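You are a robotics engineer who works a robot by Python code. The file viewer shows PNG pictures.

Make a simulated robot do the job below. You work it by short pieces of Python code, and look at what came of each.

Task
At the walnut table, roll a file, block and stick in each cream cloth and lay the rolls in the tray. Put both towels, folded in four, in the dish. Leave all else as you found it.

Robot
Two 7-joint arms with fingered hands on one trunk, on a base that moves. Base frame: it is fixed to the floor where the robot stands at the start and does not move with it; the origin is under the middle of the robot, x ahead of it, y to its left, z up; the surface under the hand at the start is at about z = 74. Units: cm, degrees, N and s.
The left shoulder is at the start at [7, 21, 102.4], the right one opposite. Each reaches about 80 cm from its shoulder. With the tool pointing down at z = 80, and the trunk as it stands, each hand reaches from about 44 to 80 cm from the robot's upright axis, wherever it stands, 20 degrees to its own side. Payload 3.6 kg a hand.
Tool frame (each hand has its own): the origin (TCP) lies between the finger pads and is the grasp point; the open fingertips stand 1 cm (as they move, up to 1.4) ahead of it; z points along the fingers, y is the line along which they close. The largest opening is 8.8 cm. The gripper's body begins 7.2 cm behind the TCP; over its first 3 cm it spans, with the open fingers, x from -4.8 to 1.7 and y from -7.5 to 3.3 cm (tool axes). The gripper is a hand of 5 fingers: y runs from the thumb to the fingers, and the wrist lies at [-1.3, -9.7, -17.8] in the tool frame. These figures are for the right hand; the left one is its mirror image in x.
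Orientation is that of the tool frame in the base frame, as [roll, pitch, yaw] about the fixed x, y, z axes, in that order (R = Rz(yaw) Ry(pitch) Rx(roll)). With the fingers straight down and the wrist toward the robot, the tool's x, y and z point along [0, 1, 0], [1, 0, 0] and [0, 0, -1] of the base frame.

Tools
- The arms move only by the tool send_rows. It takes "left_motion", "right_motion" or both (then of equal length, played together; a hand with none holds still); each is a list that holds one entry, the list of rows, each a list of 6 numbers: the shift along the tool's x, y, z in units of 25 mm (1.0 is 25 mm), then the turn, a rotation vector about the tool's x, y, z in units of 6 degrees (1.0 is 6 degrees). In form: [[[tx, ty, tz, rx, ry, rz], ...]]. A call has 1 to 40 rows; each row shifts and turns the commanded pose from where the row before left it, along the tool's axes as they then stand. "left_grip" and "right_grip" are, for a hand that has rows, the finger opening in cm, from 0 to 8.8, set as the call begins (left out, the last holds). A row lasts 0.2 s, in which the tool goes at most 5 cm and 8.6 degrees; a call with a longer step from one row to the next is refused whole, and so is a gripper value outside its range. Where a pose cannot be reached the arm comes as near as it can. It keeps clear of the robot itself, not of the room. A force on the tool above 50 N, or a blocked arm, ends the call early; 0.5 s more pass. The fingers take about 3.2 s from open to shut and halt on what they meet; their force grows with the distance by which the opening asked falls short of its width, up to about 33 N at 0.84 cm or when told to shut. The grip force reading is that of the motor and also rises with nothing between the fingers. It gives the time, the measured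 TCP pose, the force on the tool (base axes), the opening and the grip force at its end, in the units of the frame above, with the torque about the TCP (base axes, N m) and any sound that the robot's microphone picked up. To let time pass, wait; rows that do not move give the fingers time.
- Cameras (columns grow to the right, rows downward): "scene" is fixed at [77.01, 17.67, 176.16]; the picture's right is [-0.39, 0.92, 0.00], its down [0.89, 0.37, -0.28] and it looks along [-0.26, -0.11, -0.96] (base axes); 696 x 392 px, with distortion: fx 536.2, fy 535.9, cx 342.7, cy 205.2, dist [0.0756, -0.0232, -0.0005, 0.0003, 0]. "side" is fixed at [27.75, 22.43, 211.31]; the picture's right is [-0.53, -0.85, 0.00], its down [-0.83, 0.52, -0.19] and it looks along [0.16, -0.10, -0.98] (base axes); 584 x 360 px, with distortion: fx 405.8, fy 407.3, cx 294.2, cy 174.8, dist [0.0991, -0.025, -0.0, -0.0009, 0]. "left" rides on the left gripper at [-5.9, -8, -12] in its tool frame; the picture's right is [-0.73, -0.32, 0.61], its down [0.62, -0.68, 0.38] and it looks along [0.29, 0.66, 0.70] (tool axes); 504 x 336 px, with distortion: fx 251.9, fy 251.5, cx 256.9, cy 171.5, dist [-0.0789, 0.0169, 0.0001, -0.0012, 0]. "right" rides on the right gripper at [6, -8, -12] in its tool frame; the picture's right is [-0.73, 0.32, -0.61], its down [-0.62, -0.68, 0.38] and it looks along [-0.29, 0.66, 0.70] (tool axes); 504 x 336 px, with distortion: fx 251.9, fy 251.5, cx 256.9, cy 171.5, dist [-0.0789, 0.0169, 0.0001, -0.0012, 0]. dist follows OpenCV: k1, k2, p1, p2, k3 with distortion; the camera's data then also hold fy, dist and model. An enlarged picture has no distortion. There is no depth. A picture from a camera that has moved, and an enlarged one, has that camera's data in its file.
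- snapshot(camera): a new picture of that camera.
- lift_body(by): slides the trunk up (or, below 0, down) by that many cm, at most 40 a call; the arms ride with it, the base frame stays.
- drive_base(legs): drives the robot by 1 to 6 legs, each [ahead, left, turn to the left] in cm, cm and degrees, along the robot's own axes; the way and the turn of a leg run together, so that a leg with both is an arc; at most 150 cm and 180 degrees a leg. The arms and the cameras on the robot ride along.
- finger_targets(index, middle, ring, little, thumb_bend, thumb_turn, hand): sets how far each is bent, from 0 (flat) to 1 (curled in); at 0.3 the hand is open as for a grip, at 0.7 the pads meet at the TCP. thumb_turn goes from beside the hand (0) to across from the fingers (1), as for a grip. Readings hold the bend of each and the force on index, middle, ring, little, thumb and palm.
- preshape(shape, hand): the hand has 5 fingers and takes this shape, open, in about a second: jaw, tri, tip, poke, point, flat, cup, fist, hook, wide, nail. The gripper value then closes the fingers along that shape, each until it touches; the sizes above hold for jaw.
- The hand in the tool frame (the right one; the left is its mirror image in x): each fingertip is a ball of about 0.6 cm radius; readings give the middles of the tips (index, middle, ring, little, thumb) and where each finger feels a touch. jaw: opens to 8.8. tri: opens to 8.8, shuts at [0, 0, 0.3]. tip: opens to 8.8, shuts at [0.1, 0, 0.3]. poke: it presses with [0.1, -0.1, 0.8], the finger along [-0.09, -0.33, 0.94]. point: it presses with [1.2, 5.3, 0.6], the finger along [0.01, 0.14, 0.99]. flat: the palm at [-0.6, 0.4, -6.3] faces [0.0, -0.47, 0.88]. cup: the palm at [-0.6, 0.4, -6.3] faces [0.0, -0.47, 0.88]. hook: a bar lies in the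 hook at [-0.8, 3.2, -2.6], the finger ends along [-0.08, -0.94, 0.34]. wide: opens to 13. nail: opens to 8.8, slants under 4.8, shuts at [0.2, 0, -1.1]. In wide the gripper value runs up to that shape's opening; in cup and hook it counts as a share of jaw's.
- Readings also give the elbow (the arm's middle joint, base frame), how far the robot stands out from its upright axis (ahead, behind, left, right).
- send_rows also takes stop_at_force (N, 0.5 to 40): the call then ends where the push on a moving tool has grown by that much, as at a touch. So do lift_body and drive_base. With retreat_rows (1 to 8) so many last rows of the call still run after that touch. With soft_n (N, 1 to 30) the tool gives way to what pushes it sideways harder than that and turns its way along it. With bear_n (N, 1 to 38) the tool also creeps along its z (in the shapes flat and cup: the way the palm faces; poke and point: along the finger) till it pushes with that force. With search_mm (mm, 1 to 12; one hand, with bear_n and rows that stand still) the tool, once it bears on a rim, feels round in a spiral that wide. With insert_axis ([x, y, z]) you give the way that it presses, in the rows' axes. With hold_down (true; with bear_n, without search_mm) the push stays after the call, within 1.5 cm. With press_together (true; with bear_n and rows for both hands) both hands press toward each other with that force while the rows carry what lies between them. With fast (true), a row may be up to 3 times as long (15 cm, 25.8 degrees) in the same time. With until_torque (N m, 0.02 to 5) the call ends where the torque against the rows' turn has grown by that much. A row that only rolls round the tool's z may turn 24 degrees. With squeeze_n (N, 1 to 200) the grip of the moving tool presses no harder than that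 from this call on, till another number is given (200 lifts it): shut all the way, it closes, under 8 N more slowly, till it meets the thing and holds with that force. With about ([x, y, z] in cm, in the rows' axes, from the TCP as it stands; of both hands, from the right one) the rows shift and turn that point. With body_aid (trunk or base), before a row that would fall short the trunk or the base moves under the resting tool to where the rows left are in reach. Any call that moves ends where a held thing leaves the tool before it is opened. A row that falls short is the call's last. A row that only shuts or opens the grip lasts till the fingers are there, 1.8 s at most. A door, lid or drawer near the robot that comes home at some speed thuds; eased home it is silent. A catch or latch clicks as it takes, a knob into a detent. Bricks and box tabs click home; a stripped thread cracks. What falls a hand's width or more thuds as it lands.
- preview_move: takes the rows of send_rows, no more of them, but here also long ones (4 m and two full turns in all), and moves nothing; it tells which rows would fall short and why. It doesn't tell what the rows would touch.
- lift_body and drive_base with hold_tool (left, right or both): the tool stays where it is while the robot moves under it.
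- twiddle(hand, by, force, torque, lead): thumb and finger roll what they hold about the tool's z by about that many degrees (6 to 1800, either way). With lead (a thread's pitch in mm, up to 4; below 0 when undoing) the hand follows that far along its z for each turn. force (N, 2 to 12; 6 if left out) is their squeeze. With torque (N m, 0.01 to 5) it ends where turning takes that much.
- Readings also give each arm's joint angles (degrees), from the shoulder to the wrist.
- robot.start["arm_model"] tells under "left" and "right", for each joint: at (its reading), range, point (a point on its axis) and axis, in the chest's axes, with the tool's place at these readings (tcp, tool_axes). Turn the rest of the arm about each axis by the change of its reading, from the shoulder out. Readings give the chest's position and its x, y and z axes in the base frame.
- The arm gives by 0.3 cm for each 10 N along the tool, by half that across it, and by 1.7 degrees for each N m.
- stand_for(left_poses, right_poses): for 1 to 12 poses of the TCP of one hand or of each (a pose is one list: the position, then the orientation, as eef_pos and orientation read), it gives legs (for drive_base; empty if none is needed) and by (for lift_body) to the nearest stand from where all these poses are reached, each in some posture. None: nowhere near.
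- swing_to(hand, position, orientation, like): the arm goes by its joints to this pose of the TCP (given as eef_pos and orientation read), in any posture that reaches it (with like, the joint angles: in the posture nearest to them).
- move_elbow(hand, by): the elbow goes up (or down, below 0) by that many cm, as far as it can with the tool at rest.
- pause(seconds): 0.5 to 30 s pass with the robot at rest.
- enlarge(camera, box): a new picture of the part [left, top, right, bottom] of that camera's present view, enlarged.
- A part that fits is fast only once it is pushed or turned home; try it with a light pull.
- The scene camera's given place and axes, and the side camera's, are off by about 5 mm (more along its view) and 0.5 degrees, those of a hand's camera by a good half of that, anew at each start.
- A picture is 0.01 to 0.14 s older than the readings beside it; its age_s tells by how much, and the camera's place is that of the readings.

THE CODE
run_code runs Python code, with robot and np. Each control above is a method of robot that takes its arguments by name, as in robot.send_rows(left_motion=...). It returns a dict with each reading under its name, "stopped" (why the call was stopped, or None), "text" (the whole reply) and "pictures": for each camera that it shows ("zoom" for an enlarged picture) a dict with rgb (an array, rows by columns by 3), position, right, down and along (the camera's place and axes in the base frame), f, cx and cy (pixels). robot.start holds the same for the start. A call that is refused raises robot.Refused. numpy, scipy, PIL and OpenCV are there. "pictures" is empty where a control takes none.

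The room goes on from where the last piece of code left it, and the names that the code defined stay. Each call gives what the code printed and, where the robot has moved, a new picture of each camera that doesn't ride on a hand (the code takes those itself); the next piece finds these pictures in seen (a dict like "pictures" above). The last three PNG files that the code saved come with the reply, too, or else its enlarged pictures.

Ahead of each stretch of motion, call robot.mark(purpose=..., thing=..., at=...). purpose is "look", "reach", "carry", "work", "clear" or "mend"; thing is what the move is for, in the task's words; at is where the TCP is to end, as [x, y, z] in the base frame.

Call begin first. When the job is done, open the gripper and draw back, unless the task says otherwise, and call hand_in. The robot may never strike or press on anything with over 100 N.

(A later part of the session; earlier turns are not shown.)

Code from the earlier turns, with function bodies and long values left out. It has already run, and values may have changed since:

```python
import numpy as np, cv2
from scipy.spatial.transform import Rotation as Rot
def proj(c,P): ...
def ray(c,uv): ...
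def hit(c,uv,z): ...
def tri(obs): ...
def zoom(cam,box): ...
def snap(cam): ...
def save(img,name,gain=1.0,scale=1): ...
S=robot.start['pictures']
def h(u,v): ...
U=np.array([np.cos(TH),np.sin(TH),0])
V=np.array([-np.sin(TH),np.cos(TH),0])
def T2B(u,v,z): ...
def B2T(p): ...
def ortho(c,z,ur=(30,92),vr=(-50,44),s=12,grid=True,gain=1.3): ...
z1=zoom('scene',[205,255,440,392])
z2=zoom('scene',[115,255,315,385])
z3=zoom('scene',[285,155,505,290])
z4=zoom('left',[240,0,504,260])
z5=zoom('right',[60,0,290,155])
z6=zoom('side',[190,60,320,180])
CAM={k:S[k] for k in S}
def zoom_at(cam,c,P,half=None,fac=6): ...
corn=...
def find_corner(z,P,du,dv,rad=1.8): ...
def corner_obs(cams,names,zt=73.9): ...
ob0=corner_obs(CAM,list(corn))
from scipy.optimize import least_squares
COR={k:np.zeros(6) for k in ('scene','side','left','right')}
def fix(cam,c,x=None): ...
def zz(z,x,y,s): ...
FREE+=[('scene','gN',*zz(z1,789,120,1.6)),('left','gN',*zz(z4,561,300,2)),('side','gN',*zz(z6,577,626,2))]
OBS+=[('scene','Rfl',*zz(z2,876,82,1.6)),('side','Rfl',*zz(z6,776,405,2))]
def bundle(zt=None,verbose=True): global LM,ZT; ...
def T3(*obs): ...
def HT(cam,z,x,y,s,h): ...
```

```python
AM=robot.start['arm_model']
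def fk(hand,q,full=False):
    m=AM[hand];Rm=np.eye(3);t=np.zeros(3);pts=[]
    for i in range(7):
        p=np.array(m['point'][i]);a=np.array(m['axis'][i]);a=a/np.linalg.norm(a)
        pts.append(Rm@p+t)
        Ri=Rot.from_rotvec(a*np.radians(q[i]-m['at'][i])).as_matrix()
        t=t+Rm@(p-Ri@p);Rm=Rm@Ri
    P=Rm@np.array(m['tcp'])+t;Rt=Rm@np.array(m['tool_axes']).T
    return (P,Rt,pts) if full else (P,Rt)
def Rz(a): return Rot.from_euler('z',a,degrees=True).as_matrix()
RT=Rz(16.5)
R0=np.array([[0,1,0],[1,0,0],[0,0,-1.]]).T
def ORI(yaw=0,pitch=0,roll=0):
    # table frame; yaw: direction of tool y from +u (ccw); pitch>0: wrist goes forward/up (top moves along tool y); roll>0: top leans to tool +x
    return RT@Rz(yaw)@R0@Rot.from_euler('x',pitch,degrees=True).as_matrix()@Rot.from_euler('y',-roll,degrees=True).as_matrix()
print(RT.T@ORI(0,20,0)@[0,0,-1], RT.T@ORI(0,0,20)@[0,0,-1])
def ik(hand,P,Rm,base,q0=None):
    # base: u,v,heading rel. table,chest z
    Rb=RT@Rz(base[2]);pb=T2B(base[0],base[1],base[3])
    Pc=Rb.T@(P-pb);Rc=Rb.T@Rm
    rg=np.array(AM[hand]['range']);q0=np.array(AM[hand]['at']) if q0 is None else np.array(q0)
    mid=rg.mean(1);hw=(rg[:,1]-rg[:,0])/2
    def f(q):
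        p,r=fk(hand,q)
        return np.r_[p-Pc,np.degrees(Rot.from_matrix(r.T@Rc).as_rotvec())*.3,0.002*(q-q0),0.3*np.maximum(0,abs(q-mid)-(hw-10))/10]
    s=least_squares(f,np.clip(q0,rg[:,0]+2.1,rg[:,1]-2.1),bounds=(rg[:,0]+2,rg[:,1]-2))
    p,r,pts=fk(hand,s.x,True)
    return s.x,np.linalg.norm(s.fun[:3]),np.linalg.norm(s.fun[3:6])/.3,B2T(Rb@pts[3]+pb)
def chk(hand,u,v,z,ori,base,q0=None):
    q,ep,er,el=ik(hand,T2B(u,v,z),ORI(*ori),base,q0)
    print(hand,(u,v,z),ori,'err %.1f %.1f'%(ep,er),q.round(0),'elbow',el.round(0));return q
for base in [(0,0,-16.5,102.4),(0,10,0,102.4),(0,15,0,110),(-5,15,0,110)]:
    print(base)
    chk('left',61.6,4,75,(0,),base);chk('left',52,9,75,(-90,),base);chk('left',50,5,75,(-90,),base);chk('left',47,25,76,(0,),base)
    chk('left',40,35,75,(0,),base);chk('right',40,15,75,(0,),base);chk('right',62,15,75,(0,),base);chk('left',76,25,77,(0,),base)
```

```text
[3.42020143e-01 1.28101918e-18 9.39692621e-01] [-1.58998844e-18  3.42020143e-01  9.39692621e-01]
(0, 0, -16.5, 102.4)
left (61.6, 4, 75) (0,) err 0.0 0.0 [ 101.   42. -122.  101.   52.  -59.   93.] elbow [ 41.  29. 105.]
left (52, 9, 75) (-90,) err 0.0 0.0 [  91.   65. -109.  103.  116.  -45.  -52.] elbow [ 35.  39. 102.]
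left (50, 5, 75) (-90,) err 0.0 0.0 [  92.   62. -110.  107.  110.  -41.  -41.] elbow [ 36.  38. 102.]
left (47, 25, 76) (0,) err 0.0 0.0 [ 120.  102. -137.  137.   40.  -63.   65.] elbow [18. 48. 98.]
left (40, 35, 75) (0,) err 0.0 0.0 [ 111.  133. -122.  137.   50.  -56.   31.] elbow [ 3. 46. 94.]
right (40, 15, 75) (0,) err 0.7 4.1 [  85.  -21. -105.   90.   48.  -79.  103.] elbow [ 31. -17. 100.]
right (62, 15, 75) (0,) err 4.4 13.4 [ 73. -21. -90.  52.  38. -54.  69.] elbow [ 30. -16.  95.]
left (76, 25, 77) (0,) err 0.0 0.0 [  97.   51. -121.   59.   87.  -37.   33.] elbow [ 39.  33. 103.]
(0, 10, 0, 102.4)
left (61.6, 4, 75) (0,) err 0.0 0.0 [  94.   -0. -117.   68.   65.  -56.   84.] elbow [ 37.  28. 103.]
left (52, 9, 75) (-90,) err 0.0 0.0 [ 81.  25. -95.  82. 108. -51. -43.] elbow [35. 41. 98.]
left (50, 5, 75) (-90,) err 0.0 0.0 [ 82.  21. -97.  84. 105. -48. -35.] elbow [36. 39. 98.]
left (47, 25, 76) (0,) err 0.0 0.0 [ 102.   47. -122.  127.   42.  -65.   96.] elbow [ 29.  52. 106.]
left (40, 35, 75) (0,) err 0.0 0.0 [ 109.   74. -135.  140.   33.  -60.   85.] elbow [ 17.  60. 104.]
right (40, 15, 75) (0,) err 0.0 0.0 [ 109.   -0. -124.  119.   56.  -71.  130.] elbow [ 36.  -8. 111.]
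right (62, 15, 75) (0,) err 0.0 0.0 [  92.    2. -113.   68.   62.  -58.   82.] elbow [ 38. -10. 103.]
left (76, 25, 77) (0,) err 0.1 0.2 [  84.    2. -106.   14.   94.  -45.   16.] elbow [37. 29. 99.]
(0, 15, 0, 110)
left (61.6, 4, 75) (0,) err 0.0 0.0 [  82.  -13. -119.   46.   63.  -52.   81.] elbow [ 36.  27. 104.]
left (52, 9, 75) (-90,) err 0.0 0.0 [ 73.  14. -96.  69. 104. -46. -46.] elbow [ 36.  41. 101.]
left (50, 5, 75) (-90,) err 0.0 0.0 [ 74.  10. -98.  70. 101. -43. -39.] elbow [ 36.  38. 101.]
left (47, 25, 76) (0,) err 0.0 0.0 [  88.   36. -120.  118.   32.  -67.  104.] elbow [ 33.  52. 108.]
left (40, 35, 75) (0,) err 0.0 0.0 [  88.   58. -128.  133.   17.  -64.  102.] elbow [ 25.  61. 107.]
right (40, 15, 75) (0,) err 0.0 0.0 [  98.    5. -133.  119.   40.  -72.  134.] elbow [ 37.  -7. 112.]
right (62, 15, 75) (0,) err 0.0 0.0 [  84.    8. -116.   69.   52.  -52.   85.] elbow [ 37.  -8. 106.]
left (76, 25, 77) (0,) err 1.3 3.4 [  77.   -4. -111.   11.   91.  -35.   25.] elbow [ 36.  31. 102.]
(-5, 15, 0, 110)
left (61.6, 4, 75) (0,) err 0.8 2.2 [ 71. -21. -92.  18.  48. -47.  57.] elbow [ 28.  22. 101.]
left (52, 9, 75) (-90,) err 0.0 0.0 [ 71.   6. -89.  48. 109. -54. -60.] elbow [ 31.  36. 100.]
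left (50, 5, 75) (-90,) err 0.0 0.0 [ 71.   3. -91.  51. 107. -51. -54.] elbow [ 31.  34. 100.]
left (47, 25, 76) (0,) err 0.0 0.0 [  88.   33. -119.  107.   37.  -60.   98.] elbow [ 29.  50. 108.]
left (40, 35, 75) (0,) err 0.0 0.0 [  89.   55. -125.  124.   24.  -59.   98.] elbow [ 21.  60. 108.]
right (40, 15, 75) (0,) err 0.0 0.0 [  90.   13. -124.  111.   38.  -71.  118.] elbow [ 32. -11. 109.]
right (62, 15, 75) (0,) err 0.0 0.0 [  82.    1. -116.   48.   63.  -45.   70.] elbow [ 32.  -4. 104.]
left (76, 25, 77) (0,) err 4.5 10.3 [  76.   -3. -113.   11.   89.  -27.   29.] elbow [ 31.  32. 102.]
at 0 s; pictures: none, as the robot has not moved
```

```python
from scipy.spatial.transform import Slerp
ST=dict(robot.start)
def upd(r,show=True):
    for k,v in r.items():
        if k not in('pictures',): ST[k]=v
    if show: rep(r)
    return r
def cur(hand):
    return B2T(np.array(ST[hand+'_eef_pos'],float)),Rot.from_euler('xyz',ST[hand+'_orientation'],degrees=True).as_matrix()
def ypr(Rm):
    y=RT.T@Rm[:,1];M=RT.T@Rm
    # ORI = Rz(yaw) R0 Rx(p) Ry(-r)
    e=Rot.from_matrix(R0.T@M).as_euler('ZXY',degrees=True)
    return np.array([-e[0],e[1],-e[2]])
def rep(r=None,hands=('left','right')):
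    r=r or ST
    print('t',ST['time_s'],'stopped:',r.get('stopped'))
    for h_ in hands:
        p,Rm=cur(h_)
        print(' ',h_,p.round(2),ypr(Rm).round(1),'F',B2T(np.array(ST[h_+'_wrist_force'],float)).round(1),'open',ST[h_+'_opening'],'gf',ST[h_+'_finger_force'],ST[h_+'_finger forces'],'q',np.round(ST[h_+'_joint angles']).astype(int).tolist())
def basepose():
    x,y,hd=ST['robot x, y, heading'];p=B2T([x,y,0]);return (p[0],p[1],hd-16.5,ST['chest position'][2])
def drive_to(u,v,hd=0,**kw):
    x,y,h0=ST['robot x, y, heading'];d=T2B(u,v,0)-np.array([x,y,0]);th=hd+16.5-h0
    s=np.sinc(np.radians(th/2)/np.pi);l=Rz(-(h0+th/2))@d/s
    r=upd(robot.drive_base(legs=[[float(l[0]),float(l[1]),float(th)]],**kw));print('base',np.round(basepose(),2));return r
def mark(purpose,thing,p): robot.mark(purpose=purpose,thing=thing,at=[float(a) for a in T2B(*p)])
def poses2rows(p0,R_0,poses):
    rows=[];p=T2B(*p0);Rm=R_0
    for q,Rq in poses:
        qb=T2B(*q)
        rows.append([float(a) for a in np.r_[Rm.T@(qb-p)/2.5,np.degrees(Rot.from_matrix(Rm.T@Rq).as_rotvec())/6]]);p=qb;Rm=Rq
    return rows
def plan(W,v=3.0,w=7.0,smooth=1,starts=None):
    # W: {hand:[(pos,ori[,speed]),...]} same count for each hand; returns {hand:poses}
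    hands=list(W);n=len(W[hands[0]]);K={}
    for h_ in hands:
        p,Rm=cur(h_) if not starts or h_ not in starts else starts[h_];ks=[(np.array(p,float),Rm)]
        for wp in W[h_]:
            o=wp[1];Rm=ks[-1][1] if o is None else (o if isinstance(o,np.ndarray) and o.shape==(3,3) else ORI(*o))
            ks.append((np.array(wp[0],float),Rm))
        K[h_]=ks
    dur=[]
    for i in range(n):
        d=1e-3
        for h_ in hands:
            a,b=K[h_][i],K[h_][i+1];vv=W[h_][i][2] if len(W[h_][i])>2 else v
            d=max(d,np.linalg.norm(b[0]-a[0])/vv,np.degrees(Rot.from_matrix(a[1].T@b[1]).magnitude())/w)
        dur.append(d)
    tk=np.r_[0,np.cumsum(dur)];N=max(1,int(np.ceil(tk[-1]-1e-6)));ts=np.arange(0,N+1)*tk[-1]/N
    out={}
    for h_ in hands:
        P=np.array([k[0] for k in K[h_]]);Q=Slerp(tk,Rot.from_matrix([k[1] for k in K[h_]]))(np.clip(ts,0,tk[-1]))
        Ps=np.stack([np.interp(ts,tk,P[:,j]) for j in range(3)],1);qs=Q.as_quat()
        for j in range(1,len(qs)):
            if qs[j]@qs[j-1]<0: qs[j]*=-1
        X=np.hstack([Ps,qs])
        for _ in range(smooth):
            Xp=np.vstack([X[:1],X[:1],X,X[-1:],X[-1:]]);X=.25*Xp[:-2]+.5*Xp[1:-1]+.25*Xp[2:]
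        out[h_]=[(x[:3],Rot.from_quat(x[3:]).as_matrix()) for x in X[1:]]
    return out
def mkrows(W,hold=0,starts=None,**kw):
    pl=plan(W,starts=starts,**kw);rows={}
    for h_ in pl:
        s=cur(h_) if not starts or h_ not in starts else starts[h_]
        rows[h_]=poses2rows(*s,pl[h_])+[[0.]*6]*hold
    return rows
def prev(left=None,right=None,**kw):
    W={k:x for k,x in(('left',left),('right',right)) if x};rows=mkrows(W,**kw)
    r=robot.preview_move(**{h_+'_motion':[rows[h_][:40]] for h_ in rows});print(len(list(rows.values())[0]),'rows;',r['text'][:700]);return r
def go(left=None,right=None,lg=None,rg=None,v=3.0,w=7.0,smooth=1,hold=0,starts=None,show=True,**kw):
    W={k:x for k,x in(('left',left),('right',right)) if x};rows=mkrows(W,hold=hold,v=v,w=w,smooth=smooth,starts=starts)
    n=len(list(rows.values())[0]);k=int(np.ceil(n/40));m=int(np.ceil(n/k))
    for i in range(0,n,m):
        a={h_+'_motion':[rows[h_][i:i+m]] for h_ in rows}
        if lg is not None and i==0: a['left_grip']=lg
        if rg is not None and i==0: a['right_grip']=rg
        r=upd(robot.send_rows(**a,**kw),False)
        if r['stopped']: break
    if show: rep(r,list(W))
    return r
def still(n,lg=None,rg=None,hands=None,show=True,**kw):
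    hands=hands or [h_ for h_,g in(('left',lg),('right',rg)) if g is not None]
    a={h_+'_motion':[[[0.]*6]*n] for h_ in hands}
    if lg is not None:a['left_grip']=lg
    if rg is not None:a['right_grip']=rg
    r=upd(robot.send_rows(**a,**kw),False)
    if show: rep(r,hands)
    return r
mark('reach','stick',(61.6,4.3,80))
r=drive_to(0,15,0)
r=upd(robot.preshape(shape='tri',hand='left'))
print(r['text'])
prev(left=[((61.6,4.3,82),(0,)),((61.6,4.3,75),(0,))],right=[((48,-18,92),(0,)),((48,-18,92),(0,))])
```

```text
t 2.0 stopped: None
  left [44.27 43.6  91.95] [-0.1  0.  -0. ] F [-0.  -0.4  0.1] open 8.77 gf 0.0 [0.0, 0.0, 0.1, 0.1, 0.0, 0.1] q [138, 78, -125, 132, 74, -70, 56]
  right [50.66 -4.18 92.5 ] [-0.1  0.1  0. ] F [ 0.1 -0.4 -0.4] open 8.77 gf 0.3 [0.1, 0.0, 0.0, 0.0, 0.1, 0.1] q [122, 55, -112, 120, 73, -69, 69]
base [ 3.9000e-01  1.5140e+01 -1.0000e-01  1.0239e+02]
t 2.9 stopped: None
  left [44.25 43.64 91.95] [-0.1  0.   0.1] F [-0.4 -0.2  0.3] open 8.62 gf 0.1 [0.1, 0.0, 0.0, 0.0, 0.0, 0.0] q [138, 78, -125, 132, 74, -70, 56]
  right [50.65 -4.16 92.52] [-0.1  0.1  0. ] F [ 0.5 -0.5 -0.4] open 8.77 gf 0.1 [0.0, 0.0, 0.1, 0.0, 0.1, 0.0] q [122, 55, -112, 120, 73, -69, 69]
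time_s: 2.9
left_eef_pos: [30.03, 54.41, 91.95]
left_orientation: [180.0, 0.1, 106.4]
left_wrist_force: [-0.3, -0.3, 0.3]
left_wrist_torque: [0.03, -0.01, 0.02]
left_opening: 8.62
left_finger_force: 0.1
left_shape: tri
left_bend: [0.31, 0.3, 0.92, 0.92, 0.3, 0.97]
left_finger forces: [0.1, 0.0, 0.0, 0.0, 0.0, 0.0]
left_fingertips: [[-0.69, 4.86, 0.24], [0.71, 5.0, 0.31], [2.12, -0.71, -4.2], [3.08, -0.8, -4.68], [0.06, -5.0, 0.12]]
left_joint angles: [138.0, 78.3, -125.4, 132.1, 74.5, -70.3, 55.8]
left_elbow: [-5.3, 67.1, 107.6]
right_eef_pos: [49.74, 10.4, 92.52]
right_orientation: [-179.9, 0.0, 106.4]
right_wrist_force: [0.6, -0.3, -0.4]
right_wrist_torque: [0.05, 0.05, 0.03]
right_opening: 8.77
right_finger_force: 0.1
right_shape: jaw
right_bend: [0.3, 0.3, 0.3, 0.3, 0.3, 0.97]
right_finger forces: [0.0, 0.0, 0.1, 0.0, 0.1, 0.0]
right_fingertips: [[0.52, 4.9, 0.21], [-0.88, 4.95, 0.29], [-2.32, 4.98, -0.07], [-3.63, 4.76, -1.66], [0.02, -4.97, 0.11]]
right_joint angles: [122.1, 55.3, -112.3, 120.5, 73.4, -69.1, 68.8]
right_elbow: [31.5, -21.4, 111.9]
trunk travel left (down, up): [-56.0, 38.0]
robot x, y, heading: [-3.93, 14.63, 16.4]
stands out: [57.0, 27.0, 58.0, 52.0]
chest position: [-4.18, 14.73, 102.39]
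chest axes: [[0.9593, 0.2825, -0.0022], [-0.2825, 0.9593, -0.0003], [0.002, 0.0009, 1.0]]
20 rows; every row is in reach
left fingertips at the last pose, as now bent (base frame): [[62.7, 22.3, 74.9], [62.4, 23.7, 74.8], [56.5, 23.4, 79.3], [56.1, 24.3, 79.8], [53.0, 20.2, 75.0]]
right fingertips at the last pose, as now bent (base frame): [[55.6, -1.8, 91.9], [56.1, -3.1, 91.8], [56.5, -4.5, 92.1], [56.7, -5.8, 93.7], [46.3, -5.1, 92.0]]
at 3 s; pictures: scene, side
```

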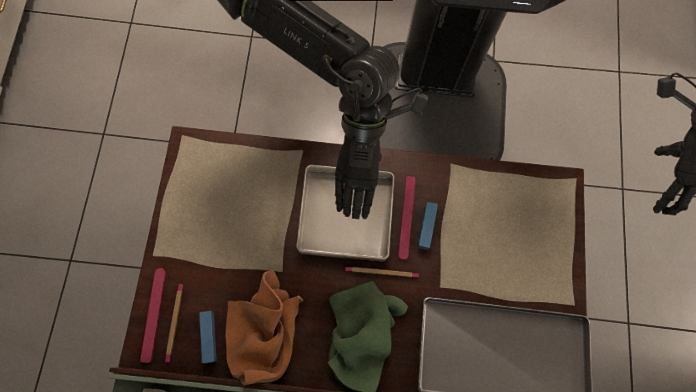

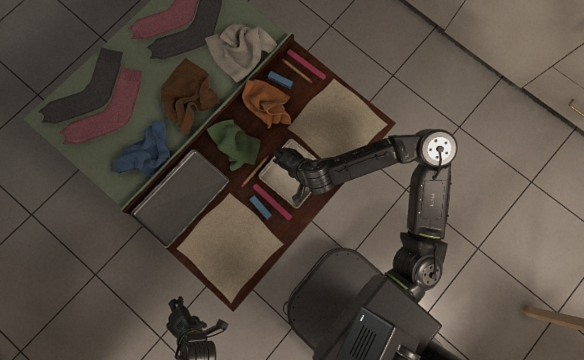

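```python
corn={n:(LM[n][0],LM[n][1],corn[n][2],corn[n][3]) if n in LM else corn[n] for n in corn}
cs={'left':snap('left'),'right':snap('right')}
ob1=corner_obs(cs,list(corn),74.0)
for i,(cam,n,z,q) in enumerate(ob1): print(i,cam,n,(B2T(hit(fix(cam,z),q,74))-np.array([*corn[n][:2],74])).round(2))
import shutil;shutil.copy('a.png','c0.png')
mark('reach','stick',(61.6,4.4,80))
r=go(left=[((58,8,86),(0,)),((61.6,4.4,80),(0,))],right=[((48,-18,92),(0,)),((48,-19,92),(0,))],lg=2.4,v=4)
print(ST['left_fingertips'])
cl=snap('left');save(cl,'l.png',1.3,2)
cr=snap('right');save(cr,'r.png',1.3,2)
shutil.copy('c0.png','c.png')
```

```text
0 left Lnl [-0.21  0.24  0.  ]
1 left Lfl [-0.12  0.12  0.  ]
2 left Lfr [-0.1   0.07  0.  ]
3 right Lfr [-0.16 -0.07  0.  ]
4 right Rfl [ 0.63 -1.45  0.  ]
5 right Rfr [-0.   -0.23  0.  ]
t 7.2 stopped: None
  left [61.52  4.4  80.07] [-0.1  0.  -0.1] F [-0.1 -0.7  0.2] open 2.29 gf 0.1 [0.0, 0.0, 0.0, 0.0, 0.0, 0.0] q [95, -6, -108, 62, 66, -64, 79]
  right [ 47.94 -19.03  92.08] [-0.1  0.1  0. ] F [0.6 0.3 0.7] open 8.77 gf 0.1 [0.1, 0.0, 0.0, 0.0, 0.1, 0.0] q [124, 81, -112, 120, 76, -69, 41]
[[-0.67, 1.81, 0.43], [0.72, 1.78, 0.29], [2.14, -0.59, -4.61], [3.0, -0.66, -5.19], [-0.04, -2.0, 0.29]]
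at 7 s; pictures: scene, side, l.png, r.png, c.png
```

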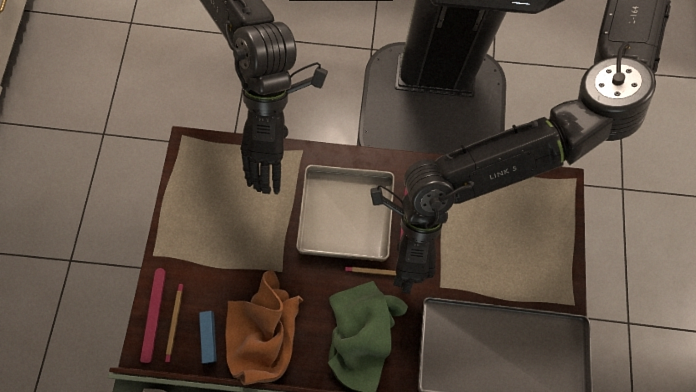

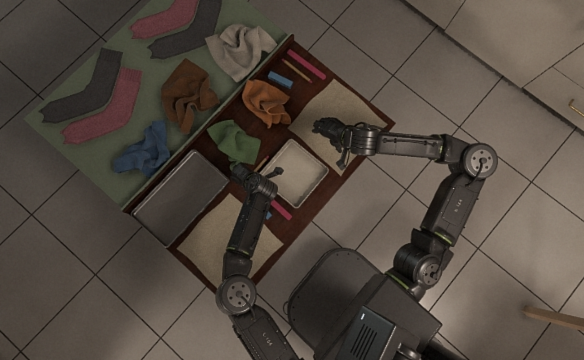

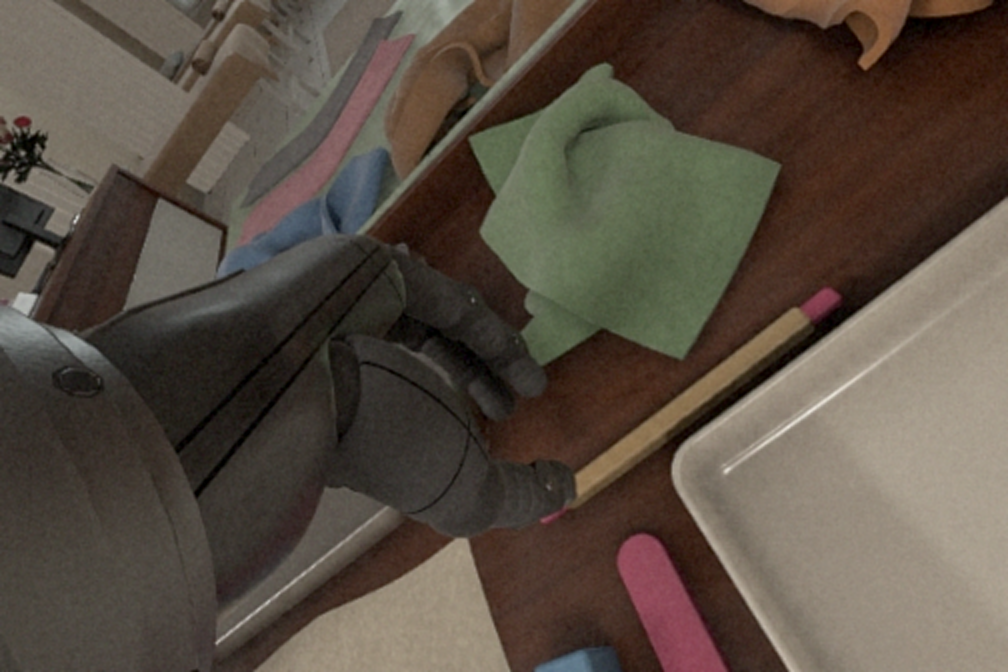

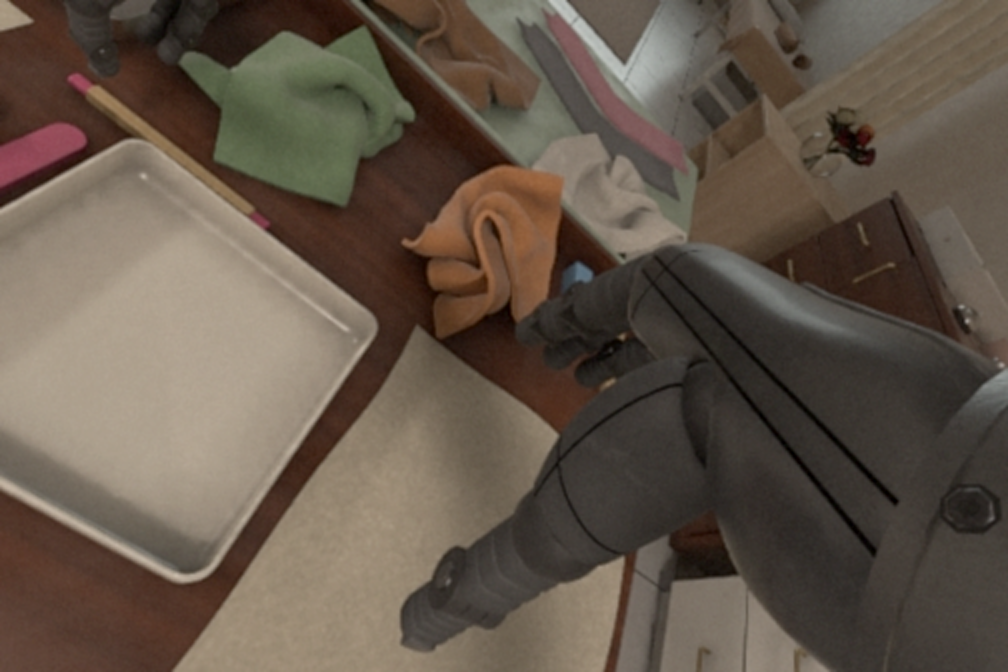

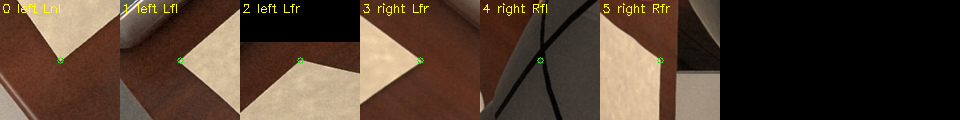

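```python
OBS+=[ob1[i] for i in (0,1,2,3,5)]
def strip(c): return {k:c[k] for k in c if k!='rgb'}
OBS+=[('left','Lfr',*zz(cl,466,537,2)),('right','Rfl',*zz(cr,416,324,2))]
FREE+=[('left','gN',*zz(cl,683,359,2)),('right','gN',*zz(cr,214,161,2))]
bundle()
def tips(hand):
    p,Rm=cur(hand);return np.array([B2T(T2B(*p)+Rm@np.array(t)) for t in ST[hand+'_fingertips']])
print(tips('left').round(2))
print(proj(fix('left',cl),np.array([T2B(*t) for t in tips('left')]))*2)
im=ortho(fix('left',cl),74.6,ur=(50,72),vr=(-10,14),s=35);save(im,'a.png')
```

```text
ZT 74.16839848130276 rms 0.5097236350793721 max 1.1365055358826648
scene [-0.07 -0.03  0.09  0.31  0.25 -0.19]
side [ 0.06 -0.01  0.12  0.02  0.18  0.09]
left [ 0.15  0.08 -0.51 -0.38 -0.05  0.09]
right [ 0.07 -0.04  0.07  0.09 -0.03  0.07]
{'Lfl': [63.25, 37.06], 'Lfr': [62.85, 12.26], 'Lnl': [38.1, 37.76], 'Lnr': [37.77, 12.91], 'Rfl': [63.36, -17.83], 'Rfr': [62.95, -42.72], 'Rnl': [38.14, -17.18]}
[[63.33  3.73 79.64]
 [63.3   5.12 79.78]
 [60.94  6.53 84.68]
 [60.87  7.39 85.27]
 [59.52  4.36 79.78]]
[[526.44947841 378.96590734]
 [495.07979132 402.27505887]
 [363.87664788 447.29468404]
 [325.11472222 462.54888059]
 [551.72727335 483.86966349]]
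at 7 s; pictures: a.png
```

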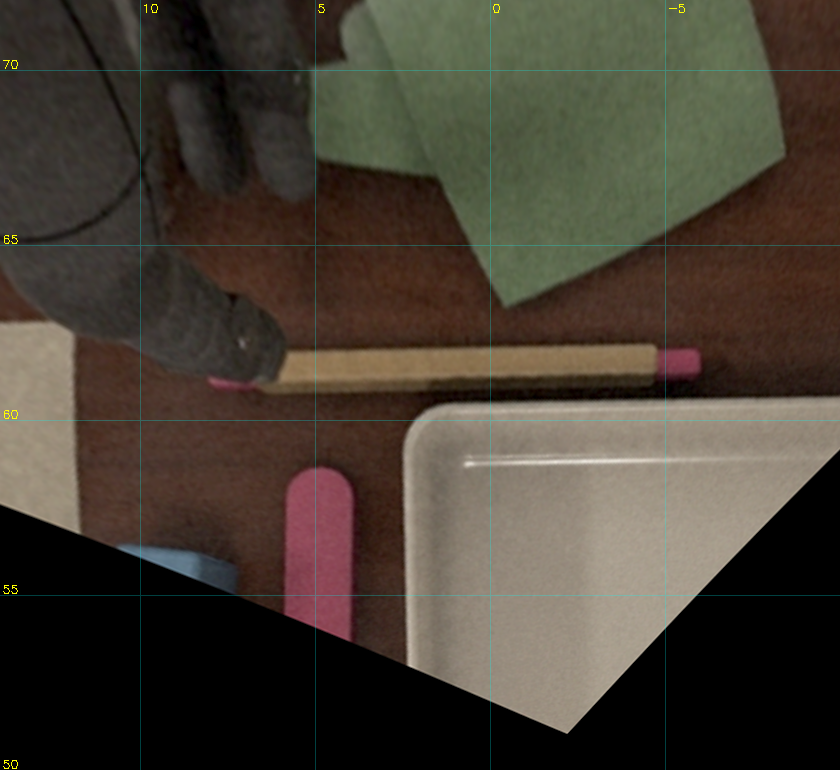

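```python
mark('reach','stick',(61.5,4.3,75))
r=go(left=[((61.5,4.3,76.0),(1.5,))],v=2)
r=go(left=[((61.5,4.3,74.6),(1.5,))],v=0.3,smooth=0,stop_at_force=3)
print(tips('left').round(2));print(r['text'])
cl=snap('left');save(cl,'l.png',1.3,2)
```

```text
t 8.7 stopped: None
  left [61.47  4.33 76.01] [1.5 0.2 0.2] F [ 0.1 -0.2  1.2] open 2.29 gf 0.0 [0.2, 0.0, 0.0, 0.0, 0.1, 0.0] q [85, -6, -100, 60, 54, -68, 78]
t 10.5 stopped: stopped in row 5 (left hand): the force on the tool changed by as much as was asked; the commanded pose now lies on the row's line, as far along as the tool got
  left [61.53  4.3  75.02] [ 1.4 -0.2 -0. ] F [ 0.2 -0.3  1.3] open 2.33 gf 0.1 [0.1, 0.0, 0.0, 0.0, 0.5, 0.0] q [82, -6, -96, 59, 49, -69, 77]
[[63.35  3.68 74.6 ]
 [63.29  5.07 74.74]
 [60.87  6.43 79.63]
 [60.77  7.29 80.21]
 [59.53  4.21 74.72]]
time_s: 10.5
left_eef_pos: [57.77, 21.6, 75.02]
left_orientation: [179.8, 0.0, 107.9]
left_wrist_force: [0.3, -0.2, 1.3]
left_wrist_torque: [0.01, 0.09, 0.03]
left_opening: 2.33
left_finger_force: 0.1
left_shape: tri
left_bend: [0.59, 0.59, 0.95, 0.96, 0.6, 1.0]
left_finger forces: [0.1, 0.0, 0.0, 0.0, 0.5, 0.0]
left_fingertips: [[-0.67, 1.81, 0.43], [0.72, 1.78, 0.29], [2.14, -0.59, -4.61], [3.0, -0.66, -5.19], [-0.04, -2.0, 0.29]]
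left_touch: [-, -, -, -, [-0.34, -2.07, 1.0]]
left_joint angles: [81.7, -5.5, -96.4, 58.9, 49.0, -68.8, 76.8]
left_elbow: [26.7, 39.6, 97.7]
right_eef_pos: [51.38, -4.64, 92.06]
right_orientation: [-179.9, 0.0, 106.4]
right_wrist_force: [1.1, 0.2, 0.2]
right_wrist_torque: [-0.02, 0.13, 0.02]
right_opening: 8.77
right_finger_force: 0.1
right_shape: jaw
right_bend: [0.3, 0.3, 0.3, 0.3, 0.3, 0.97]
right_finger forces: [0.0, 0.0, 0.1, 0.0, 0.1, 0.1]
right_fingertips: [[0.52, 4.9, 0.21], [-0.88, 4.95, 0.29], [-2.32, 4.98, -0.07], [-3.63, 4.76, -1.66], [0.02, -4.97, 0.11]]
right_joint angles: [124.5, 81.1, -112.4, 119.8, 76.6, -68.8, 41.3]
right_elbow: [23.2, -30.3, 105.71]
left joints allow a turn about the tool's z of: [80.0, -30.0]
trunk travel left (down, up): [-56.0, 38.0]
robot x, y, heading: [-3.93, 14.63, 16.4]
stands out: [66.0, 27.0, 27.0, 58.0]
chest position: [-4.06, 14.53, 102.38]
chest axes: [[0.9593, 0.2825, -0.0028], [-0.2825, 0.9593, 0.0018], [0.0032, -0.001, 1.0]]
stopped in row 5 (left hand): the force on the tool changed by as much as was asked; the commanded pose now lies on the row's line, as far along as the tool got
at 10 s; pictures: scene, side, l.png
```

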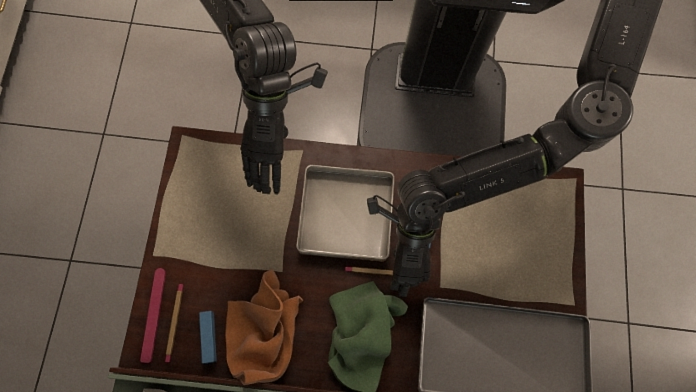

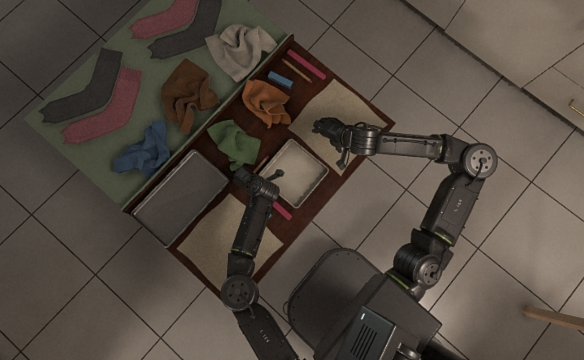

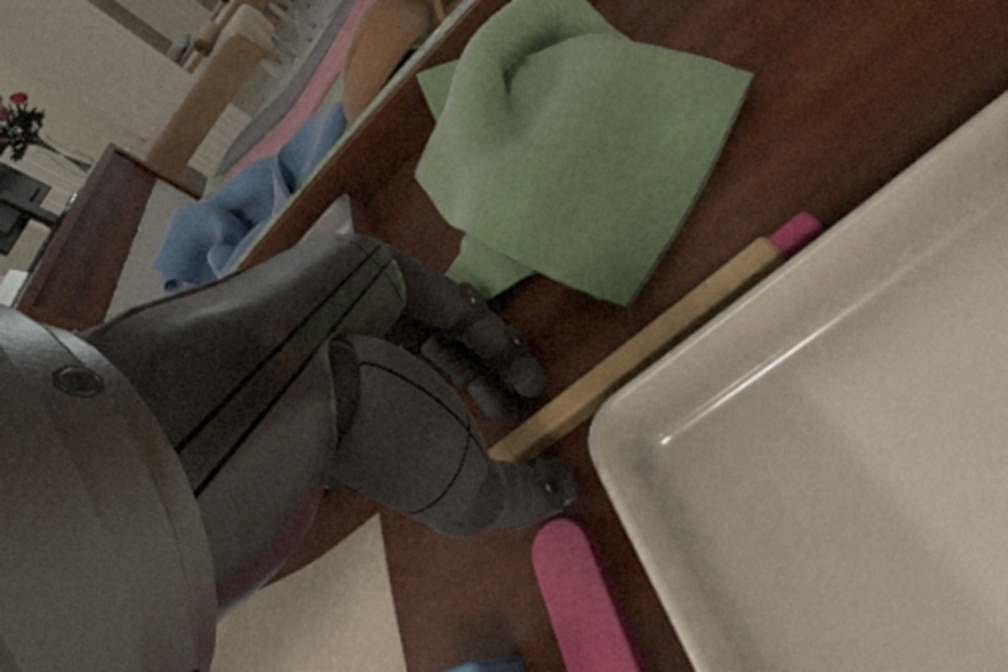

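```python
r=still(6,lg=0,squeeze_n=7)
print(ST['left_fingertips'],r.get('left_touch'))
mark('carry','stick',(49.2,28.3,75.3))
r=go(left=[((61.6,4.4,77.5),None,0.8),((61.2,5.5,80),None,1.5)],smooth=0)
cl=snap('left');save(cl,'l.png',1.3,2)
```

```text
t 12.8 stopped: None
  left [61.52  4.32 75.03] [ 1.5 -0.3 -0. ] F [-0.1  0.1  1.2] open 0.33 gf 6.8 [4.6, 3.2, 0.1, 0.1, 7.9, 0.1] q [82, -6, -96, 59, 49, -69, 77]
[[-0.73, 0.53, 0.39], [0.78, 0.85, 0.39], [2.06, -0.58, -5.5], [3.06, -0.56, -5.75], [0.11, -0.99, 0.3]] [[-0.7, 0.24, 0.33], [0.82, 0.39, 0.28], None, None, [-0.02, -0.62, 0.29]]
t 14.4 stopped: None
  left [61.15  5.48 79.95] [ 1.5 -0.3  0.1] F [ 0.5 -0.3 -0.3] open 0.33 gf 6.5 [4.5, 3.2, 0.0, 0.0, 7.7, 0.0] q [86, -2, -93, 66, 51, -74, 76]
at 14 s; pictures: scene, side, l.png
```

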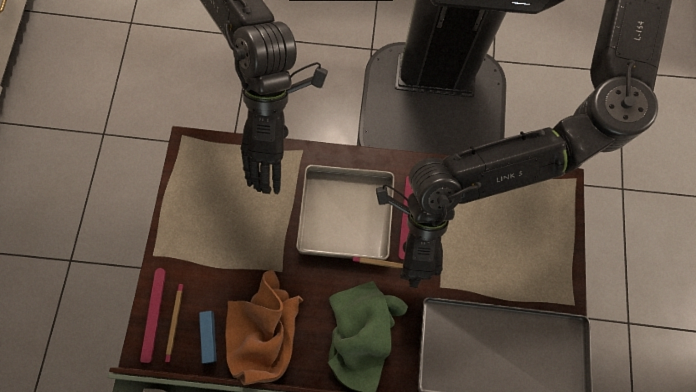

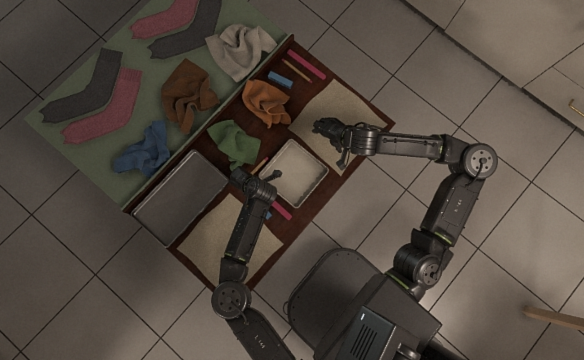

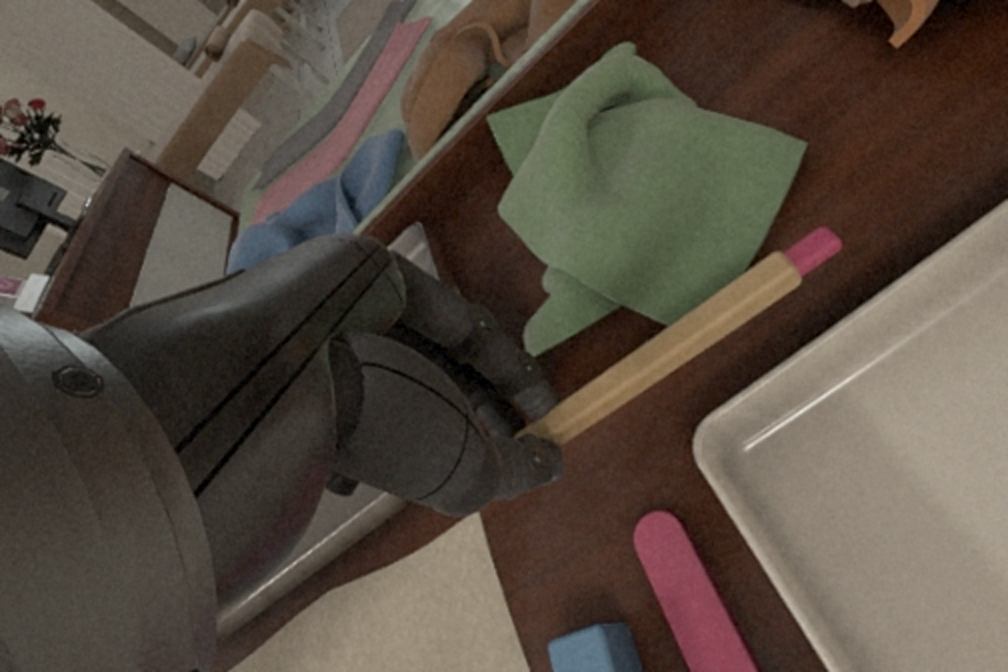

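```python
e=HT('left',cl,833,236,2,79.5);p,_=cur('left');print(e,p,np.degrees(np.arctan2(e[0]-(p[0]-0.15),p[1]-e[1])))
ang=np.degrees(np.arctan2(e[0]-(p[0]-0.15),p[1]-e[1]))
yaw=1.5-ang-1.0
print(yaw)
r=go(left=[((52,20,81),(yaw,)),((46.2,28.4,79),(yaw,)),((46.2,28.4,76),(yaw,),1.5)],v=3.5)
r=go(left=[((46.2,28.4,75.0),(yaw,))],v=0.3,smooth=0,stop_at_force=3)
cl=snap('left');save(cl,'l.png',1.3,2)
```

```text
[60.44 -4.74 79.5 ] [61.15385756  5.47690653 79.95      ] -3.1588738324481067
3.6588738324481067
t 17.7 stopped: None
  left [46.17 28.44 76.16] [ 3.9  0.1 -0.4] F [ 0.5 -0.5  0.4] open 0.26 gf 6.8 [4.4, 3.2, 0.0, 0.1, 7.6, 0.0] q [103, 42, -123, 128, 43, -70, 104]
t 18.9 stopped: None
  left [46.2  28.28 75.06] [3.4 0.1 0.1] F [0.1 0.4 1.6] open 0.26 gf 6.4 [4.4, 3.2, 0.0, 0.0, 7.6, 0.1] q [102, 42, -123, 128, 41, -69, 105]
at 19 s; pictures: scene, side, l.png
```

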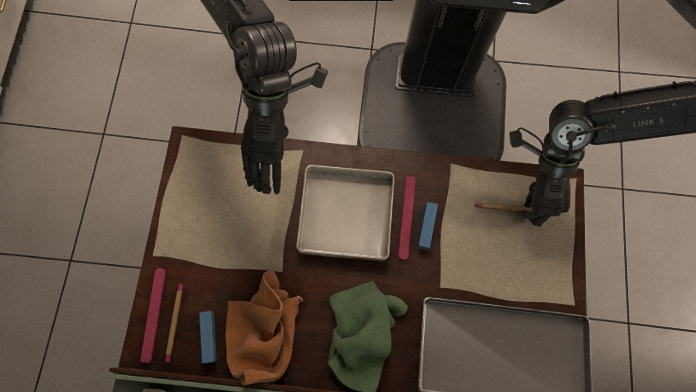

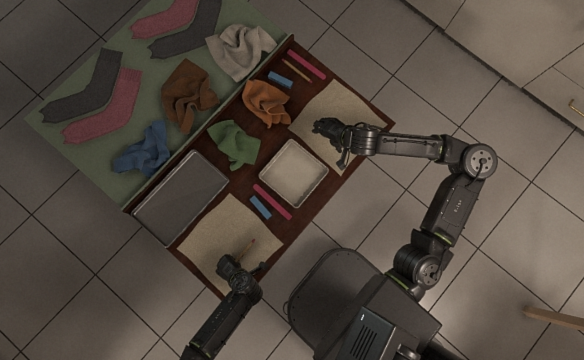

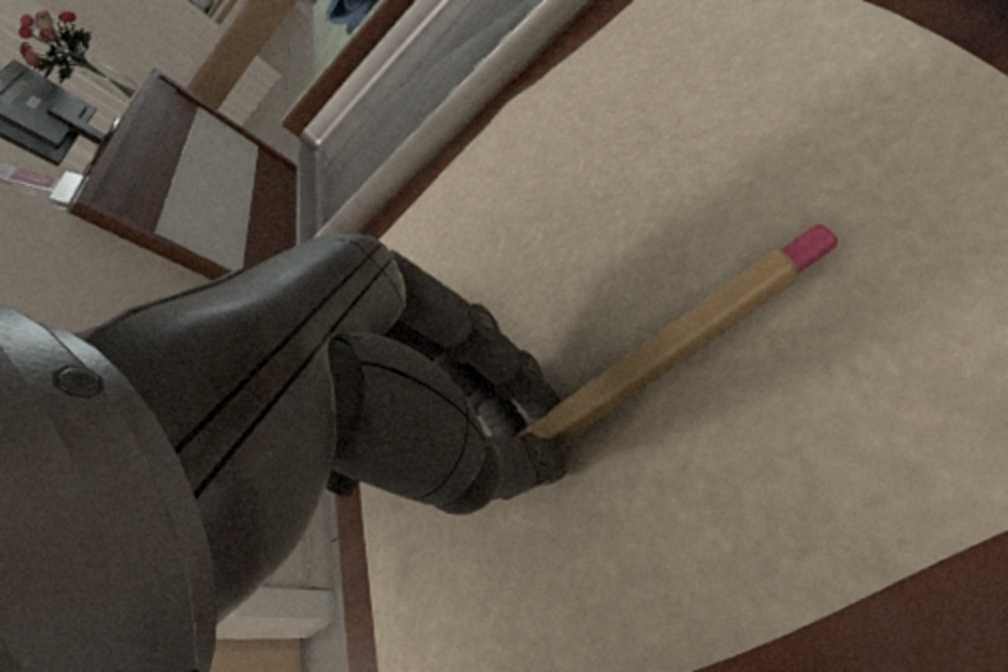

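```python
def rel(hand,du=0,dv=0,dz=0): return cur(hand)[0]+np.array([du,dv,dz])
mark('clear','stick',(46.2,28.3,79))
r=go(left=[(rel('left',dz=0.25),None,0.15)],lg=2.0,hold=2,smooth=0,show=False)
mark('reach','block',(51.6,9,80))
r=go(left=[(rel('left',dz=4),None,1.5),((50,16,83),(-60,)),((51.6,9.0,80),(-96.9,))],lg=4.2,w=8)
cl=snap('left');save(cl,'l.png',1.3,2)
save(ortho(fix('left',cl),76.1,ur=(38,62),vr=(-2,22),s=30),'a.png')
save(ortho(fix('scene',snap('scene')),74.5,ur=(34,70),vr=(0,42),s=22),'b.png')
```

```text
t 24.2 stopped: None
  left [51.61  9.02 80.01] [-96.8   0.    0.1] F [0.4 0.2 0.7] open 4.25 gf 0.0 [0.0, 0.1, 0.0, 0.0, 0.1, 0.0] q [91, 17, -100, 78, 120, -52, -47]
at 24 s; pictures: scene, side, l.png, a.png, b.png
```

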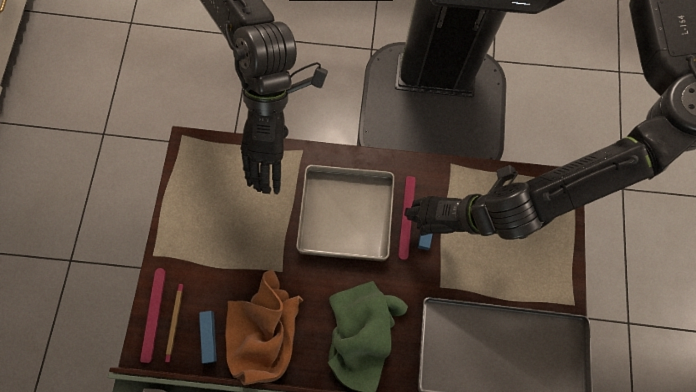

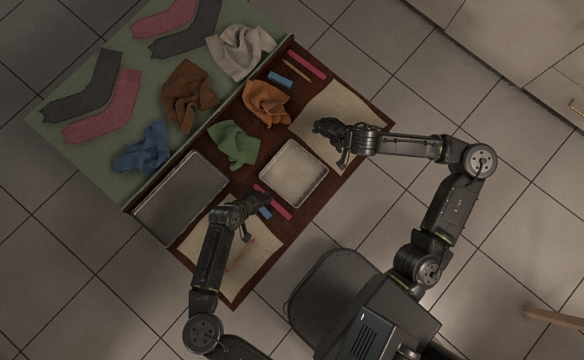

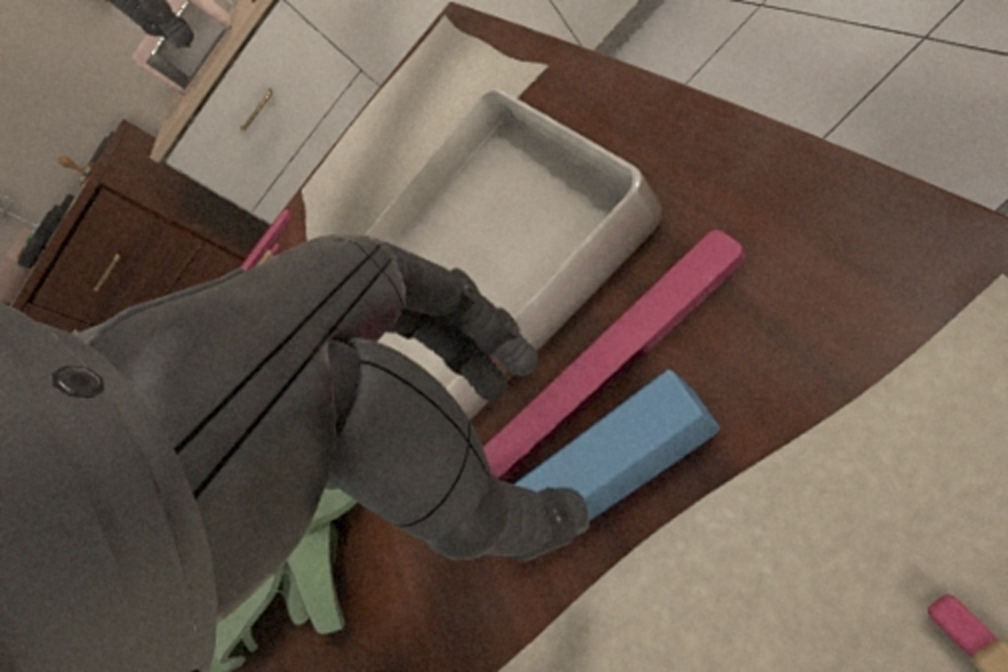

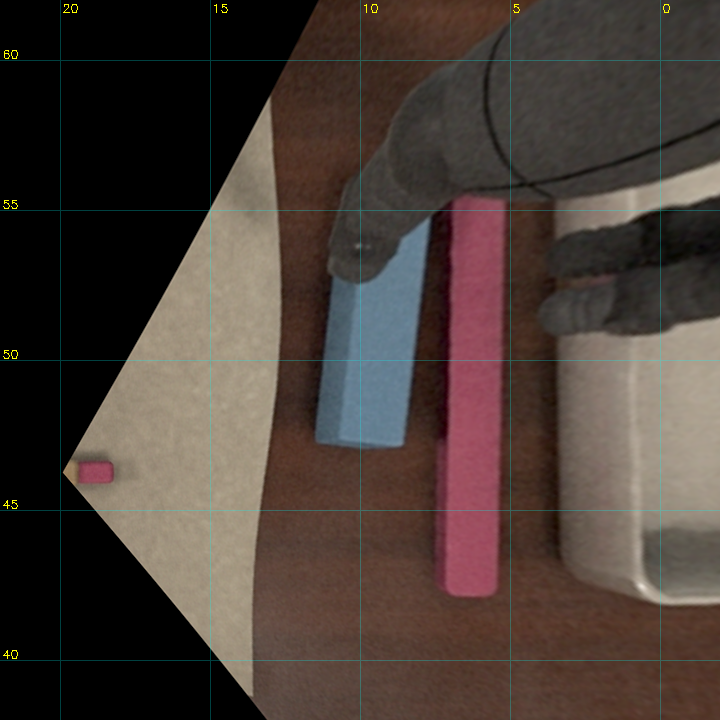

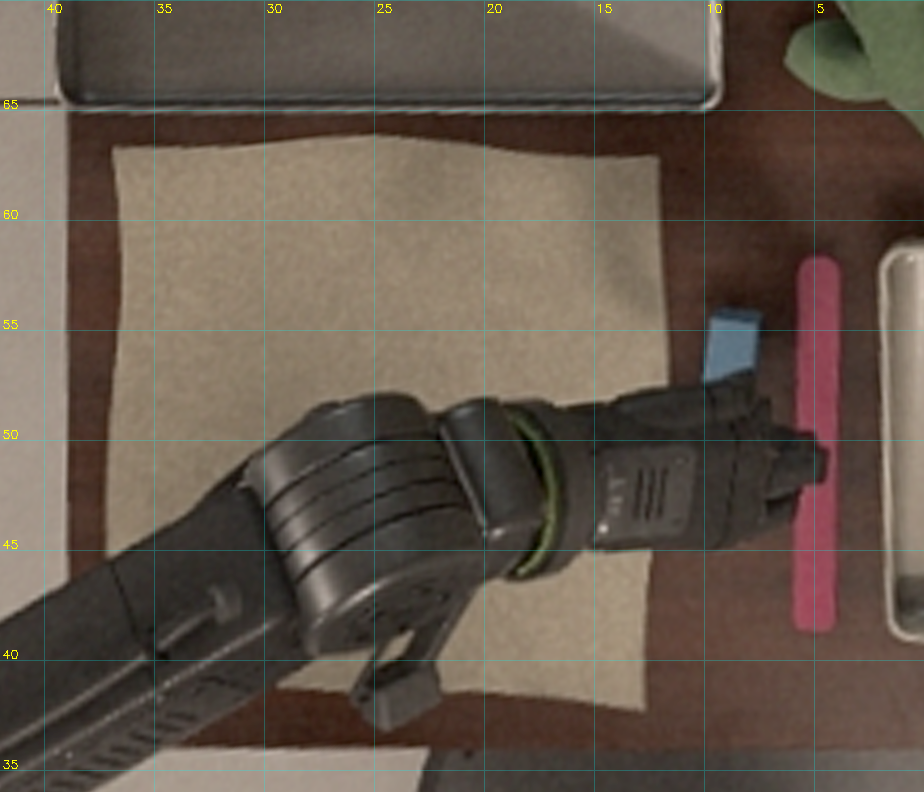

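```python
z=zoom('left',[230,100,390,250]);save(z,'a.png',1.4,2)
print(T3(('left',cl,668,370,2),('left',z4,716,573,2),('scene',z3,707,218,1.6)),T3(('left',cl,704,404,2),('left',z4,686,611,2),('scene',z3,756,227,1.6)))
print(T3(('left',cl,731,238,2),('left',z4,941,609,2),('scene',z3,632,99,1.6)))
print(tips('left').round(2))
```

```text
(array([47.12,  8.5 , 76.09]), [1.9, 0.6, 2.0]) (array([47.11, 10.48, 76.05]), [0.1, 1.0, 1.2])
(array([41.56,  5.06, 74.38]), [1.8, 0.9, 2.1])
[[50.5   6.45 79.75]
 [52.02  6.3  79.67]
 [53.78  9.4  84.71]
 [54.8   9.43 85.18]
 [51.9  11.85 79.77]]
at 24 s; pictures: a.png
```

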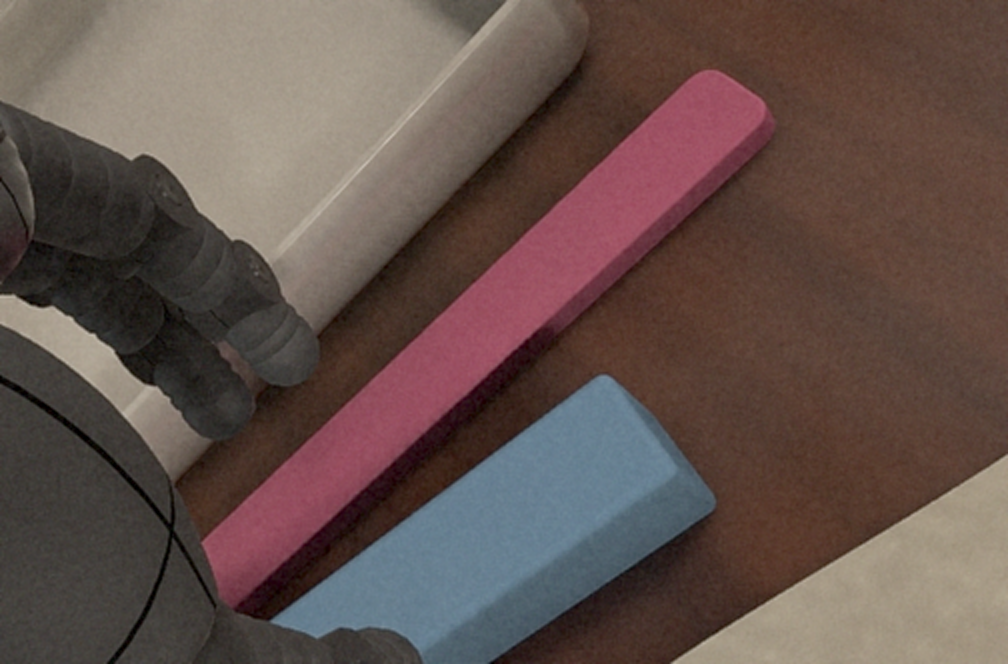

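```python
mark('reach','block',(51.55,9.0,75.9))
r=go(left=[((51.55,9.0,75.9),(-96.7,))],v=1.3)
r=still(5,lg=0,squeeze_n=6)
print(ST['left_fingertips'],r.get('left_touch'))
mark('carry','block',(47.9,25.1,76))
r=go(left=[((51.55,9.2,79),None,1.0),((50,17,81.5),(-50,)),((48.0,25.1,79.5),(-1,))],w=8)
cl=snap('left');save(cl,'l.png',1.3,2)
save(ortho(fix('left',cl),74.6,ur=(36,60),vr=(10,34),s=30),'a.png')
```

```text
t 25.8 stopped: None
  left [51.56  8.94 75.89] [-96.7   0.    0.1] F [ 1.1 -0.2  0.5] open 4.25 gf 0.1 [0.0, 0.0, 0.0, 0.1, 0.1, 0.1] q [87, 16, -102, 76, 119, -49, -50]
t 28.5 stopped: None
  left [51.55  8.95 75.9 ] [-96.7   0.    0.1] F [ 1.  -0.3  1. ] open 1.7 gf 6.3 [2.9, 2.1, 0.0, 0.1, 5.0, 0.0] q [87, 16, -102, 76, 119, -49, -50]
[[-0.7, 1.21, 0.33], [0.75, 1.28, 0.35], [2.11, -0.58, -5.38], [3.09, -0.49, -5.88], [-0.05, -1.8, 0.21]] [[-0.67, 0.86, 0.44], [0.7, 0.79, 0.3], None, None, [0.01, -1.45, 0.18]]
t 32.8 stopped: None
  left [48.01 25.14 79.44] [-1.  -0.2 -0.1] F [ 0.4 -0.6  0.3] open 1.7 gf 5.8 [2.9, 2.1, 0.1, 0.1, 5.0, 0.0] q [108, 37, -121, 125, 50, -67, 100]
at 33 s; pictures: scene, side, l.png, a.png
```

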